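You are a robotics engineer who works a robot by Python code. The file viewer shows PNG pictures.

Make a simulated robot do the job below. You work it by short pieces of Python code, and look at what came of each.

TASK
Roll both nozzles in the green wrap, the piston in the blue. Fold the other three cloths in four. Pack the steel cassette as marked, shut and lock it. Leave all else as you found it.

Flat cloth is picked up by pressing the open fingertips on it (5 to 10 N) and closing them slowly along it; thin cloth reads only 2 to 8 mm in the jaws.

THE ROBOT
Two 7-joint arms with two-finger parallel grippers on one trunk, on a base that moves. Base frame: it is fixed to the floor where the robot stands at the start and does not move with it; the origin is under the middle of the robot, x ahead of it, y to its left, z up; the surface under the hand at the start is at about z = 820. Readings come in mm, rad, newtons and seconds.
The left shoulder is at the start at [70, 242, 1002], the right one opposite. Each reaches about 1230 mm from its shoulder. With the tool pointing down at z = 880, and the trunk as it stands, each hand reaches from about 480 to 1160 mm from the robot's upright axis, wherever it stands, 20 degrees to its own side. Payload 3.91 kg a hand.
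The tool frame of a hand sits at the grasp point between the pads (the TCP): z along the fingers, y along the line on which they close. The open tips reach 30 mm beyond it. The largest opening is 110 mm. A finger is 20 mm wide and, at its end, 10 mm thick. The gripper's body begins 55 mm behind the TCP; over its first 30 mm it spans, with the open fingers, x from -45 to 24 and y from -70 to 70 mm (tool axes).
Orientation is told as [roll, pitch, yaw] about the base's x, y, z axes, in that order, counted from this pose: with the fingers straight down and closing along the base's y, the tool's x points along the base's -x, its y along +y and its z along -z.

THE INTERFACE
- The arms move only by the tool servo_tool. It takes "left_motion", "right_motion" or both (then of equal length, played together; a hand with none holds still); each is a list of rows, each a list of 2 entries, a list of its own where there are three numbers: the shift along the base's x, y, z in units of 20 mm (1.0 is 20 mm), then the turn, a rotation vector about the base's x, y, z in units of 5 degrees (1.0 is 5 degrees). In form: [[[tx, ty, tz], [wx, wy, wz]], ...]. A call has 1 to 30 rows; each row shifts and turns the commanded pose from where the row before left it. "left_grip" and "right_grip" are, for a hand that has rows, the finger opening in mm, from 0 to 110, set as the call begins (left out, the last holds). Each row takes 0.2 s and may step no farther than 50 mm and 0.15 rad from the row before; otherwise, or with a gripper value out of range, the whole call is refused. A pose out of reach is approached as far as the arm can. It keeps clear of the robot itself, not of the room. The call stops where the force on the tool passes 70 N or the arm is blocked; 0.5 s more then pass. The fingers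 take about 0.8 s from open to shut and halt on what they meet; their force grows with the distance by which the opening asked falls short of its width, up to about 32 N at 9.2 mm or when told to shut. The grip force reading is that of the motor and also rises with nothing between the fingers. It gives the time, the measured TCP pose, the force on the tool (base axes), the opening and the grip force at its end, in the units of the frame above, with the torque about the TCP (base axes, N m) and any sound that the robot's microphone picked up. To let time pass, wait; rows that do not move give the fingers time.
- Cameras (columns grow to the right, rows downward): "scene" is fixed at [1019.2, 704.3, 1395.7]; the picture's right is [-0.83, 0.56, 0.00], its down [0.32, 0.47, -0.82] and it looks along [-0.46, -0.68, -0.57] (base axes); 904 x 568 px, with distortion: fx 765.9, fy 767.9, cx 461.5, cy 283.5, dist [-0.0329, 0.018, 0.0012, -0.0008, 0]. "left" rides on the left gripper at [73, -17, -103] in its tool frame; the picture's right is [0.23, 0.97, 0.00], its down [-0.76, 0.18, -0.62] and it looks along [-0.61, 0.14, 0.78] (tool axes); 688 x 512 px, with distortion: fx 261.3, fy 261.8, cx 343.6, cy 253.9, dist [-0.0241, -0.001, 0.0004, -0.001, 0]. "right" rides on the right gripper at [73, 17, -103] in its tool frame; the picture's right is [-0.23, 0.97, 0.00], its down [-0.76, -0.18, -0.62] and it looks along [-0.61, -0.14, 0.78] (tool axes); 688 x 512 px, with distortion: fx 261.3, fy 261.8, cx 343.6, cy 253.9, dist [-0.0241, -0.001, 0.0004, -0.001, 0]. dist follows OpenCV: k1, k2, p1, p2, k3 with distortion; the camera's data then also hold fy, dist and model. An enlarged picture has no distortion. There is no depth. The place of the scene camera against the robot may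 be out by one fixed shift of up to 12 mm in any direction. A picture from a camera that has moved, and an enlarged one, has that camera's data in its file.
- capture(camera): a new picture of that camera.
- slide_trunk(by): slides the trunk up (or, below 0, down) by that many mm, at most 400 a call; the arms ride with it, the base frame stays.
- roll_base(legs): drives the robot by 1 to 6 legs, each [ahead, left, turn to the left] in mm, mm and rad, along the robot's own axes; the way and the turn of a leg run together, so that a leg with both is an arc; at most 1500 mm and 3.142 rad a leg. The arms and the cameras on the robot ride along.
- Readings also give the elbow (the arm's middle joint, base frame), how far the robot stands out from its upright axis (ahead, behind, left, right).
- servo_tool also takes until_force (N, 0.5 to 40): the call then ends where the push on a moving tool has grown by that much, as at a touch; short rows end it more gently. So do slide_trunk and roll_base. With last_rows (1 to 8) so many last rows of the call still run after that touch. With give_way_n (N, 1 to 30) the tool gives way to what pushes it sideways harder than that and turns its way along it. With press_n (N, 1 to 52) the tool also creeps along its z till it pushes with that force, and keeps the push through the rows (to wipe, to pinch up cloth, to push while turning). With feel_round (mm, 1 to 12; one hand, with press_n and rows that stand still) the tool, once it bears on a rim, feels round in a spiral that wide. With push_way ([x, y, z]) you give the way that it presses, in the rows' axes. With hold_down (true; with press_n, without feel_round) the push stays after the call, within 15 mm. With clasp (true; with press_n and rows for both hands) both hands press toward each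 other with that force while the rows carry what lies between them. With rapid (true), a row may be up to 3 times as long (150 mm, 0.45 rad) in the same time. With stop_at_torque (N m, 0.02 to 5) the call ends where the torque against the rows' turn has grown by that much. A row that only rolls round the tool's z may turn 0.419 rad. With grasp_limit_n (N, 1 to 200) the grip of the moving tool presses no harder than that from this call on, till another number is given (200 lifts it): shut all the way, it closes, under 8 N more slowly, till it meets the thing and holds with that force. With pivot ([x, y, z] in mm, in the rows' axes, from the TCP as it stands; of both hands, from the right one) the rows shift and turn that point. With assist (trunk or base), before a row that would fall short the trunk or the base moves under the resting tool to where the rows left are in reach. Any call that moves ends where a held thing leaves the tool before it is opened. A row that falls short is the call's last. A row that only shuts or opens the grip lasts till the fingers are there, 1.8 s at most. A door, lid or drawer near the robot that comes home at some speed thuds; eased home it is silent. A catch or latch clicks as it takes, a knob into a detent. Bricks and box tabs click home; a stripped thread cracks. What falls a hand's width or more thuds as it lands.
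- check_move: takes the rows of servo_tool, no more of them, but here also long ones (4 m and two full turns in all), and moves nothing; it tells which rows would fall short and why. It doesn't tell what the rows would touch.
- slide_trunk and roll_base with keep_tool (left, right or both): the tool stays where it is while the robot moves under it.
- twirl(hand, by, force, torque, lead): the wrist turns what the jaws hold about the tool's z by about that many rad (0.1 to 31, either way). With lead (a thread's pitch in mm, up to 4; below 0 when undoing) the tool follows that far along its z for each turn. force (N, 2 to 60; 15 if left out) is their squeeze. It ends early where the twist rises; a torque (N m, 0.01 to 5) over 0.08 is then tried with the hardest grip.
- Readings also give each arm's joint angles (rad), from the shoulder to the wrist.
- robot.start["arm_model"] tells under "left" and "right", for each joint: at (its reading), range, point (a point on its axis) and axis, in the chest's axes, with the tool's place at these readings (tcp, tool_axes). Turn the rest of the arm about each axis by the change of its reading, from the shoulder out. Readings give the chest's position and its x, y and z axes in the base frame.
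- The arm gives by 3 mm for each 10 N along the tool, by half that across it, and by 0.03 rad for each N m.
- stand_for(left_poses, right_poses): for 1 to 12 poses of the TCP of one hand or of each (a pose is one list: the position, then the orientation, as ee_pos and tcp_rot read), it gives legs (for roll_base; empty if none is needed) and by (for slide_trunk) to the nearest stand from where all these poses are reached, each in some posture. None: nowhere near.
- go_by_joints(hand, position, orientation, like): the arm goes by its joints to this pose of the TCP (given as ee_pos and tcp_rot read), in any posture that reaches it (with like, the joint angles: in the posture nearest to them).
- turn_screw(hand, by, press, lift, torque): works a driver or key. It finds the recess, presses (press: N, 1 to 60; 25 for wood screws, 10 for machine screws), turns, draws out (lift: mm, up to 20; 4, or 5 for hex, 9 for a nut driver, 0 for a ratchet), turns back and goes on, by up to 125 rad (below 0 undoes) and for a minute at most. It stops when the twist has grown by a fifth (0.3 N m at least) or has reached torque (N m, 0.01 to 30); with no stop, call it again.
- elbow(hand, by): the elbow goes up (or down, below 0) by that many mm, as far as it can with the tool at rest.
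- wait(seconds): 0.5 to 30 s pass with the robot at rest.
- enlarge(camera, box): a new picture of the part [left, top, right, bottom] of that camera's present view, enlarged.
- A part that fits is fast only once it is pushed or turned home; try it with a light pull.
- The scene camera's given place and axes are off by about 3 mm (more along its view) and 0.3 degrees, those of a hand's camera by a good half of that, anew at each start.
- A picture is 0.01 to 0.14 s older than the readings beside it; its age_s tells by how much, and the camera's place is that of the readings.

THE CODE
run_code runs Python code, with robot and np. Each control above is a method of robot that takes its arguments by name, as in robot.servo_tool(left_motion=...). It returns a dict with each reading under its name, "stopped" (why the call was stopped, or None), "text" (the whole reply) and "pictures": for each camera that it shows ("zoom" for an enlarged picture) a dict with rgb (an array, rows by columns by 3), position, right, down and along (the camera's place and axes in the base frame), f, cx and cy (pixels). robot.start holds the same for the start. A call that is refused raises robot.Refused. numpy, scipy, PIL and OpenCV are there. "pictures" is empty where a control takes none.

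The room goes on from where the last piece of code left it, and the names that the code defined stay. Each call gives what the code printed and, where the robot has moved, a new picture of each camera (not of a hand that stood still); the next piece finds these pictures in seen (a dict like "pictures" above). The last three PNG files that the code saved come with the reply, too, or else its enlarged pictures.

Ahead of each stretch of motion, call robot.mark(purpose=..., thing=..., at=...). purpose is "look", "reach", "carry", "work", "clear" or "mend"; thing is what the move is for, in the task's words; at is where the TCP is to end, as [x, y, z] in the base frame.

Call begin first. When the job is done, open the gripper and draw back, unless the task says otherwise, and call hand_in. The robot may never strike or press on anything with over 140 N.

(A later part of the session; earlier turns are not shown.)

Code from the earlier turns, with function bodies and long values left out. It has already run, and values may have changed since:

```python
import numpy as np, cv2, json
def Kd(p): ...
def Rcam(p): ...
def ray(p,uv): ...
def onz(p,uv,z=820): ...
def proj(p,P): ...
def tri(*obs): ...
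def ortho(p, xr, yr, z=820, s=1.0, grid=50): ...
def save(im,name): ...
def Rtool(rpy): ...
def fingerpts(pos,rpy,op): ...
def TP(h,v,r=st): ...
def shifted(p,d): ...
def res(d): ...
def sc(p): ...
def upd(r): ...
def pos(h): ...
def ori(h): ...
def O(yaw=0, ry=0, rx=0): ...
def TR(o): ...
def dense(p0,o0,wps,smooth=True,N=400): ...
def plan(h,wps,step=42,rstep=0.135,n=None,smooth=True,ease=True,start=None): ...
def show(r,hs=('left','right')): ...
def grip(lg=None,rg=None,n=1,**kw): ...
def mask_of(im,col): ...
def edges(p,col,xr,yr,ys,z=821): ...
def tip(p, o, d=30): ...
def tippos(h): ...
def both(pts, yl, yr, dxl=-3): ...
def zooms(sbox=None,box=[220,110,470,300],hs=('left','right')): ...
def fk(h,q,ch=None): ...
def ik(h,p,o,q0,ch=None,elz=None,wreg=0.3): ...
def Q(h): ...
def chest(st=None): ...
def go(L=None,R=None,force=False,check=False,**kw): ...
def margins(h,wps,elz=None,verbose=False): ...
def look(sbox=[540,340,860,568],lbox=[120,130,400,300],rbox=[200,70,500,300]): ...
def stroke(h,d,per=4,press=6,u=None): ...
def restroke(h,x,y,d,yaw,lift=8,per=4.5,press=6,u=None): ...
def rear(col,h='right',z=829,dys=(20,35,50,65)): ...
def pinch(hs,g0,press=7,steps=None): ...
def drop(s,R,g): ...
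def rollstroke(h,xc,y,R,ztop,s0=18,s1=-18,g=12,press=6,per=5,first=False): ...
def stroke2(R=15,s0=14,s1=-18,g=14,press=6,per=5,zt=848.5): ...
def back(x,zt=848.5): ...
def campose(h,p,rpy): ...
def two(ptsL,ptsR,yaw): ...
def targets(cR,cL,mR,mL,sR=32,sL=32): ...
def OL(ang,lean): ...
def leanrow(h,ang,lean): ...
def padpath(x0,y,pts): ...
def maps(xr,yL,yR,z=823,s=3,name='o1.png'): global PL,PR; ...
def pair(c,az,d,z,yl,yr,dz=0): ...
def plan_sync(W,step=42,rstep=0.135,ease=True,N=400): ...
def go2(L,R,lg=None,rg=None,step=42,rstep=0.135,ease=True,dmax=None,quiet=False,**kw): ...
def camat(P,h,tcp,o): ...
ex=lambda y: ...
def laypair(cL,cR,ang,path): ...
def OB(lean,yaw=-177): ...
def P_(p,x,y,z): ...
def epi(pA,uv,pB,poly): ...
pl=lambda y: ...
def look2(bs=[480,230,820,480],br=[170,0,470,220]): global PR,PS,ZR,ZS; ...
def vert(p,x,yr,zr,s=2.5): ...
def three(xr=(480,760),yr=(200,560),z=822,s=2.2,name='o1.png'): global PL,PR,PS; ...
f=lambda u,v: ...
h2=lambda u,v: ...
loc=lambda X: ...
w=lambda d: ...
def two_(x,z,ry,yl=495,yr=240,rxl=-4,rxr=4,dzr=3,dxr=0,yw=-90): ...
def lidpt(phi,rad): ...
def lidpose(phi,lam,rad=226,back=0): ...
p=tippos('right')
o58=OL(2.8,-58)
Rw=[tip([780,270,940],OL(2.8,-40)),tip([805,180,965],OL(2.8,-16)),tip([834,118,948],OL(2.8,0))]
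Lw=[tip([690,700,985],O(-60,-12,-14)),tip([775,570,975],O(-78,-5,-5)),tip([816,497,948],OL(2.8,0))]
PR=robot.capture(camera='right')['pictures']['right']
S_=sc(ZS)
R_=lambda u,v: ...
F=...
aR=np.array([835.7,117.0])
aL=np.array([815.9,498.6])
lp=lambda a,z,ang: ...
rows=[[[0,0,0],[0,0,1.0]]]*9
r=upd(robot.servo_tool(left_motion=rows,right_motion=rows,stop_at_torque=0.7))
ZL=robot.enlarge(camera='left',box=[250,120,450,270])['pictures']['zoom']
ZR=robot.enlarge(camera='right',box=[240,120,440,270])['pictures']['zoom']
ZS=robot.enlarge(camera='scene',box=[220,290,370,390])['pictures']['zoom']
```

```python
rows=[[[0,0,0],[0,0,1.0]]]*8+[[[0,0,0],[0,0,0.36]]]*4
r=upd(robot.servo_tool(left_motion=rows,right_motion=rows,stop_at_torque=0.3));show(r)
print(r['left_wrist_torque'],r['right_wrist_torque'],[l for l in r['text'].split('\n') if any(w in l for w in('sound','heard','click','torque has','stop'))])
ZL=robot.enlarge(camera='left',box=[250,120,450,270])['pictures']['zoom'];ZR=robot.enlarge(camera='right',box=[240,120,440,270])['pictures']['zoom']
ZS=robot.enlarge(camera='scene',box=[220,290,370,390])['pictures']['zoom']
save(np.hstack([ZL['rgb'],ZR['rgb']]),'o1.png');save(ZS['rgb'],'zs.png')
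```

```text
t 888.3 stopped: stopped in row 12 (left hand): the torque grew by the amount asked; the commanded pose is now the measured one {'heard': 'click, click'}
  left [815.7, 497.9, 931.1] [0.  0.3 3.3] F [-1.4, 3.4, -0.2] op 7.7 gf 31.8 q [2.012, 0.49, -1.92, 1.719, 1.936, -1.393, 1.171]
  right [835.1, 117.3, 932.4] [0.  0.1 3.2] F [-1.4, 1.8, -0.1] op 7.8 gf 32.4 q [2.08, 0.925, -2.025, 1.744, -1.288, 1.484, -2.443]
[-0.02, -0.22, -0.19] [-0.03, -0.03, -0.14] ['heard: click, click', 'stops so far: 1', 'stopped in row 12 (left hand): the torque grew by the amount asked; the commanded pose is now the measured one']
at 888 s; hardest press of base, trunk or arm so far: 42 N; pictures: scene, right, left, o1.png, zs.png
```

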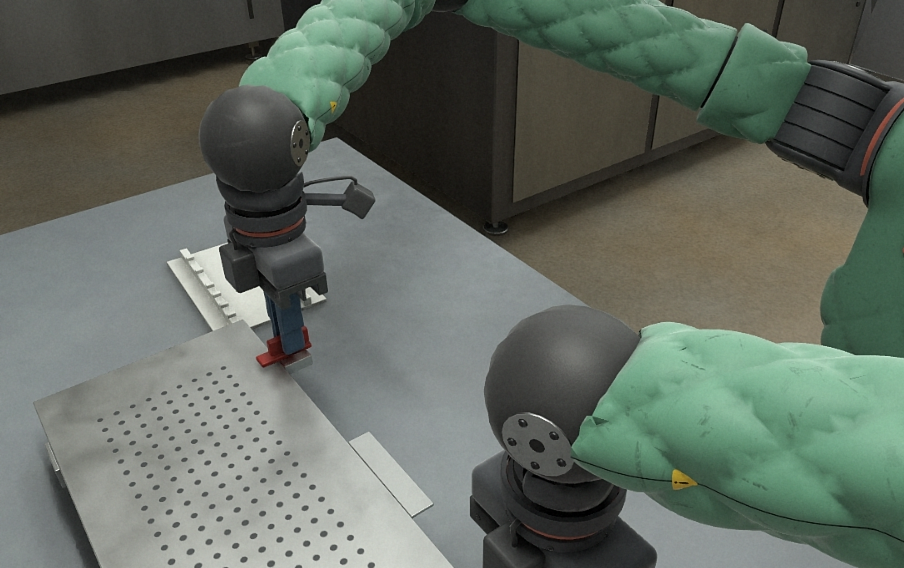

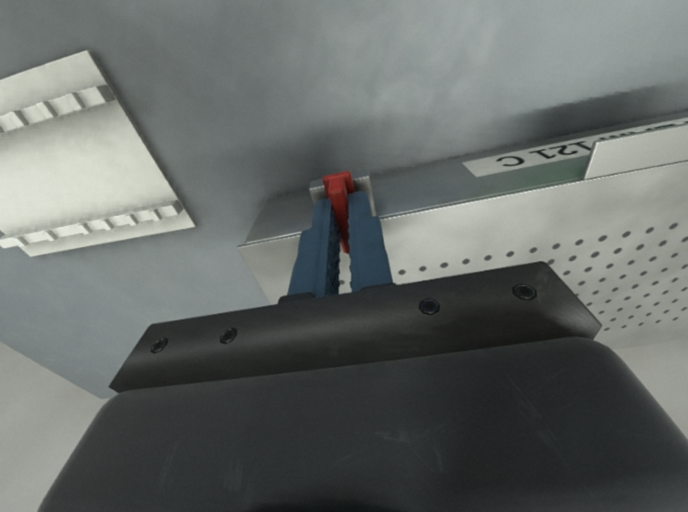

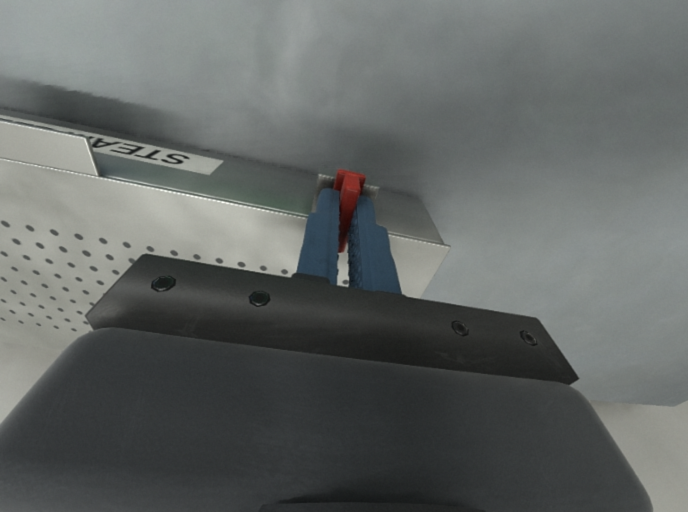

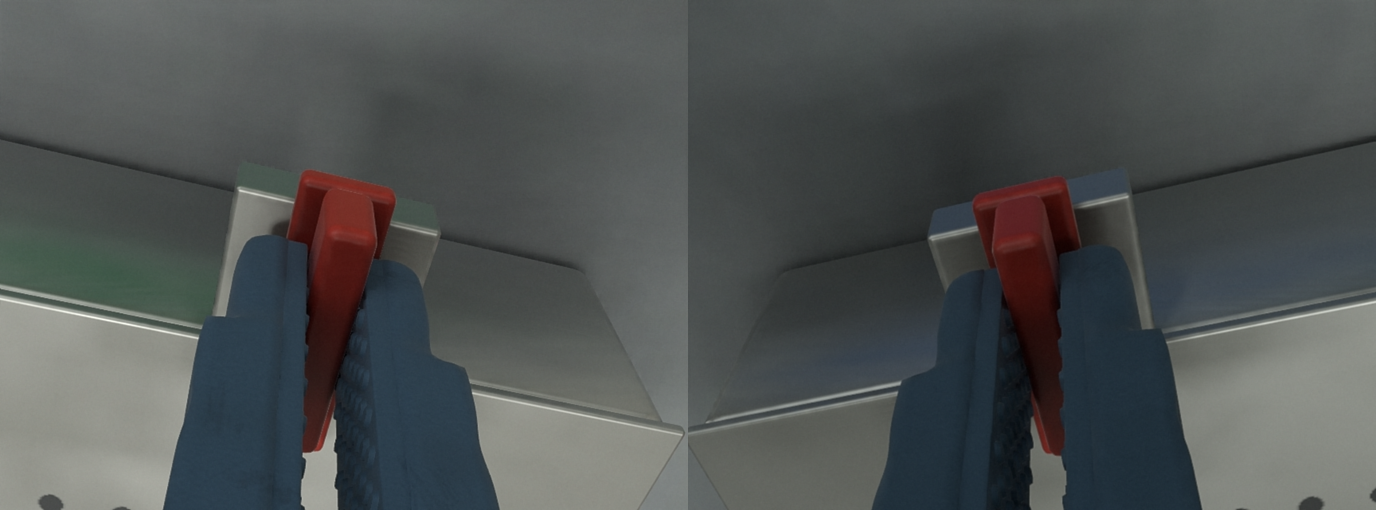

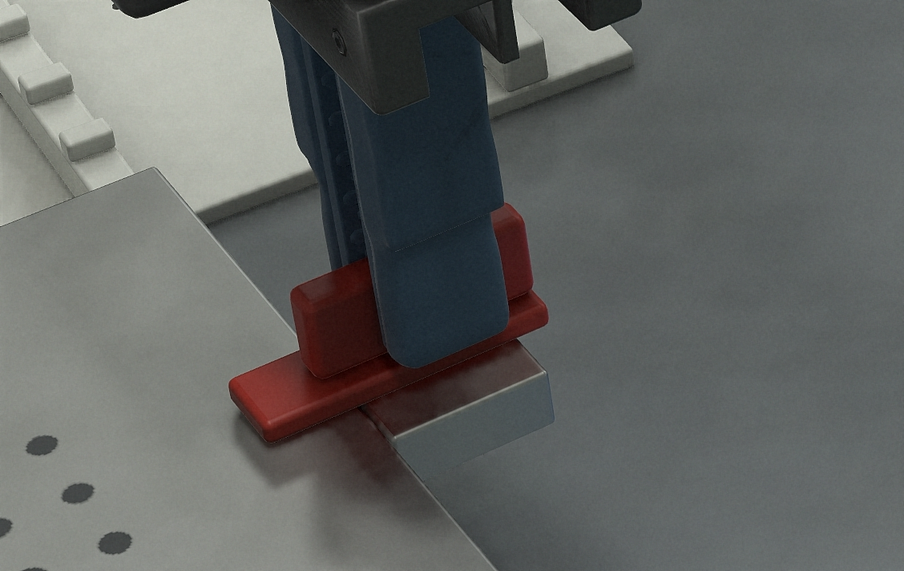

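```python
robot.mark(purpose='clear',thing='latches of the steel cassette',at=[720,100,1040])
r=grip(lg=36,rg=36,n=2)
Lw=[lp(aL,935,90),tip([790,510,985],O(2,-5)),tip([720,530,1015],O(0,-12))]
Rw=[lp(aR,935,90),tip([805,112,985],O(2,-5)),tip([730,100,1015],O(0,-12))]
r=go2(Lw,Rw,lg=50,rg=50,step=26)
PL=robot.capture(camera='left')['pictures']['left'];PR=robot.capture(camera='right')['pictures']['right']
ZL=robot.enlarge(camera='left',box=[200,130,520,330])['pictures']['zoom'];save(ZL['rgb'],'zl.png')
ZS=robot.enlarge(camera='scene',box=[0,220,550,568])['pictures']['zoom'];save(ZS['rgb'],'zs.png')
print([l for l in r['text'].split('\n') if 'hardest' in l or 'stops' in l])
```

```text
t 890.0 stopped: None {}
  left [815.4, 498.8, 931.5] [0.1 0.4 3.2] F [-0.2, -1.1, -0.2] op 35.7 gf 0.1 q [2.012, 0.494, -1.918, 1.721, 1.936, -1.395, 1.169]
  right [835.4, 117.0, 932.5] [0.1 0.2 3.1] F [-0.1, -0.5, 0.0] op 35.8 gf 0.0 q [2.082, 0.925, -2.025, 1.744, -1.286, 1.485, -2.443]
t 892.1 stopped: None {}
  left [714.0, 529.7, 1044.3] [ -0.1 -12.   -0.1] F [-0.6, -0.3, -0.6] op 49.7 gf 0.0 q [2.211, 0.637, -1.862, 2.002, 1.869, -1.4, 1.276]
  right [723.3, 100.0, 1044.1] [ -0.1 -12.4  -0.1] F [-0.1, 0.0, 0.3] op 49.8 gf 0.0 q [2.288, 1.121, -1.96, 2.028, -1.363, 1.539, -2.264]
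['hardest press of base, trunk or arm so far: 42 N', 'stops so far: 1']
at 892 s; hardest press of base, trunk or arm so far: 42 N; pictures: scene, right, left, zl.png, zs.png
```

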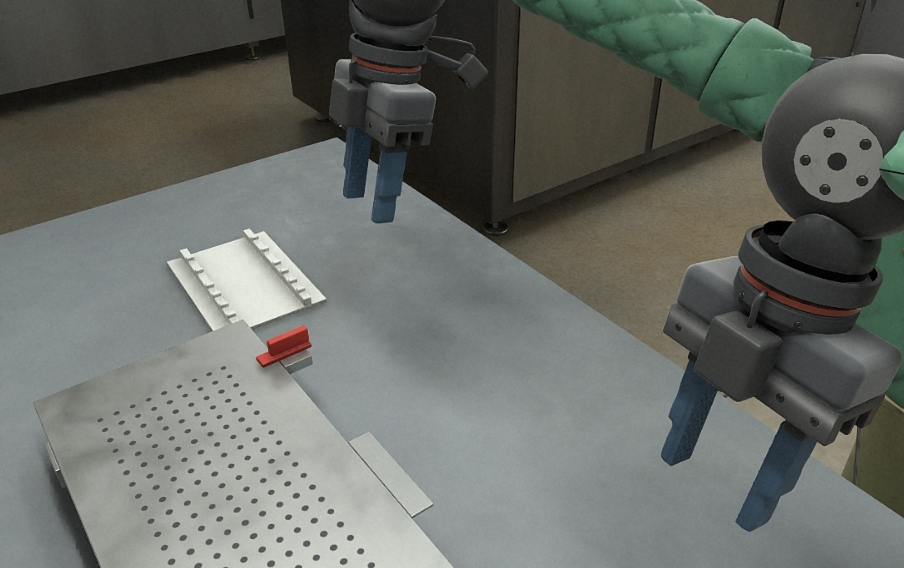

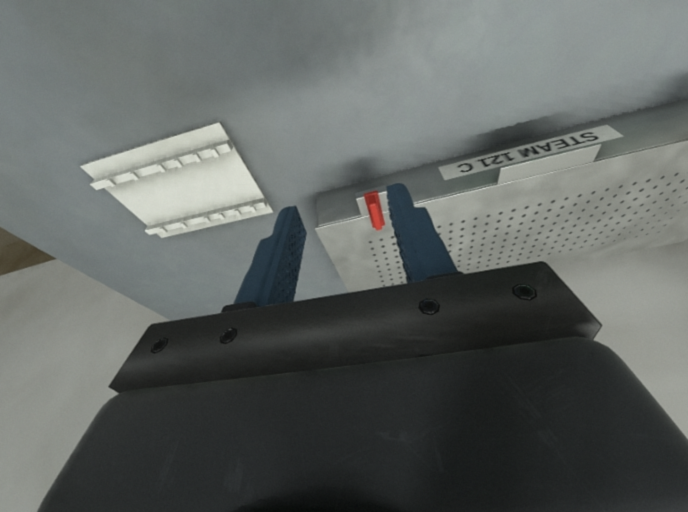

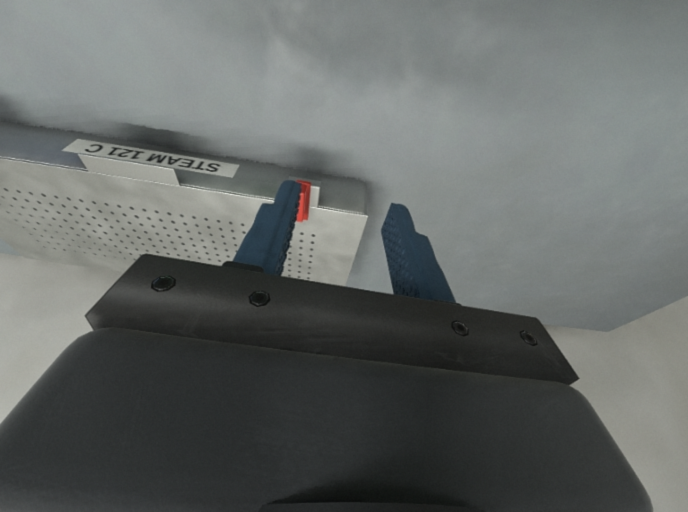

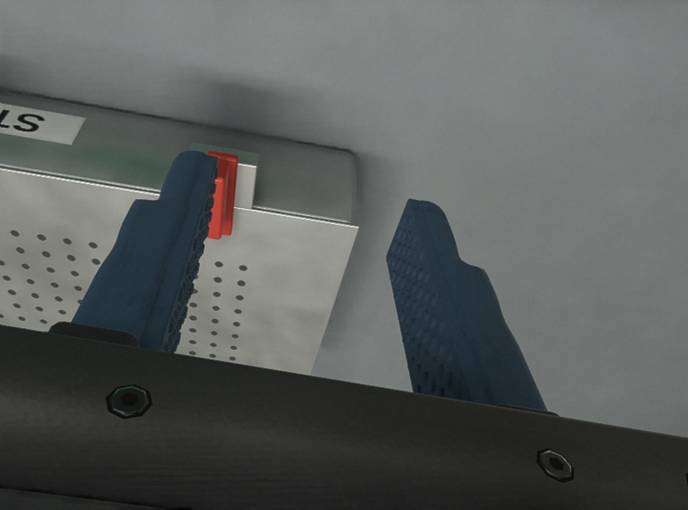

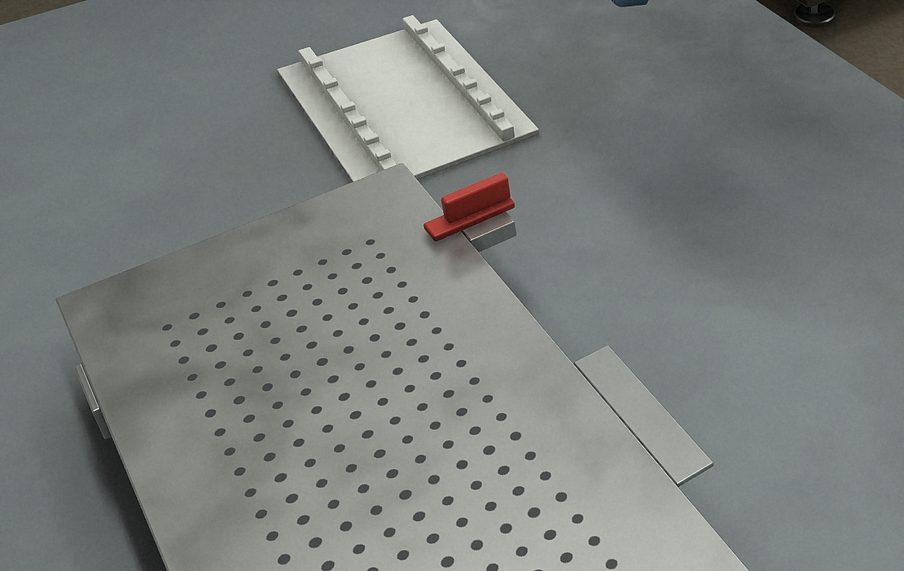

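Request:
hand_in()

```text
Handed in.
```

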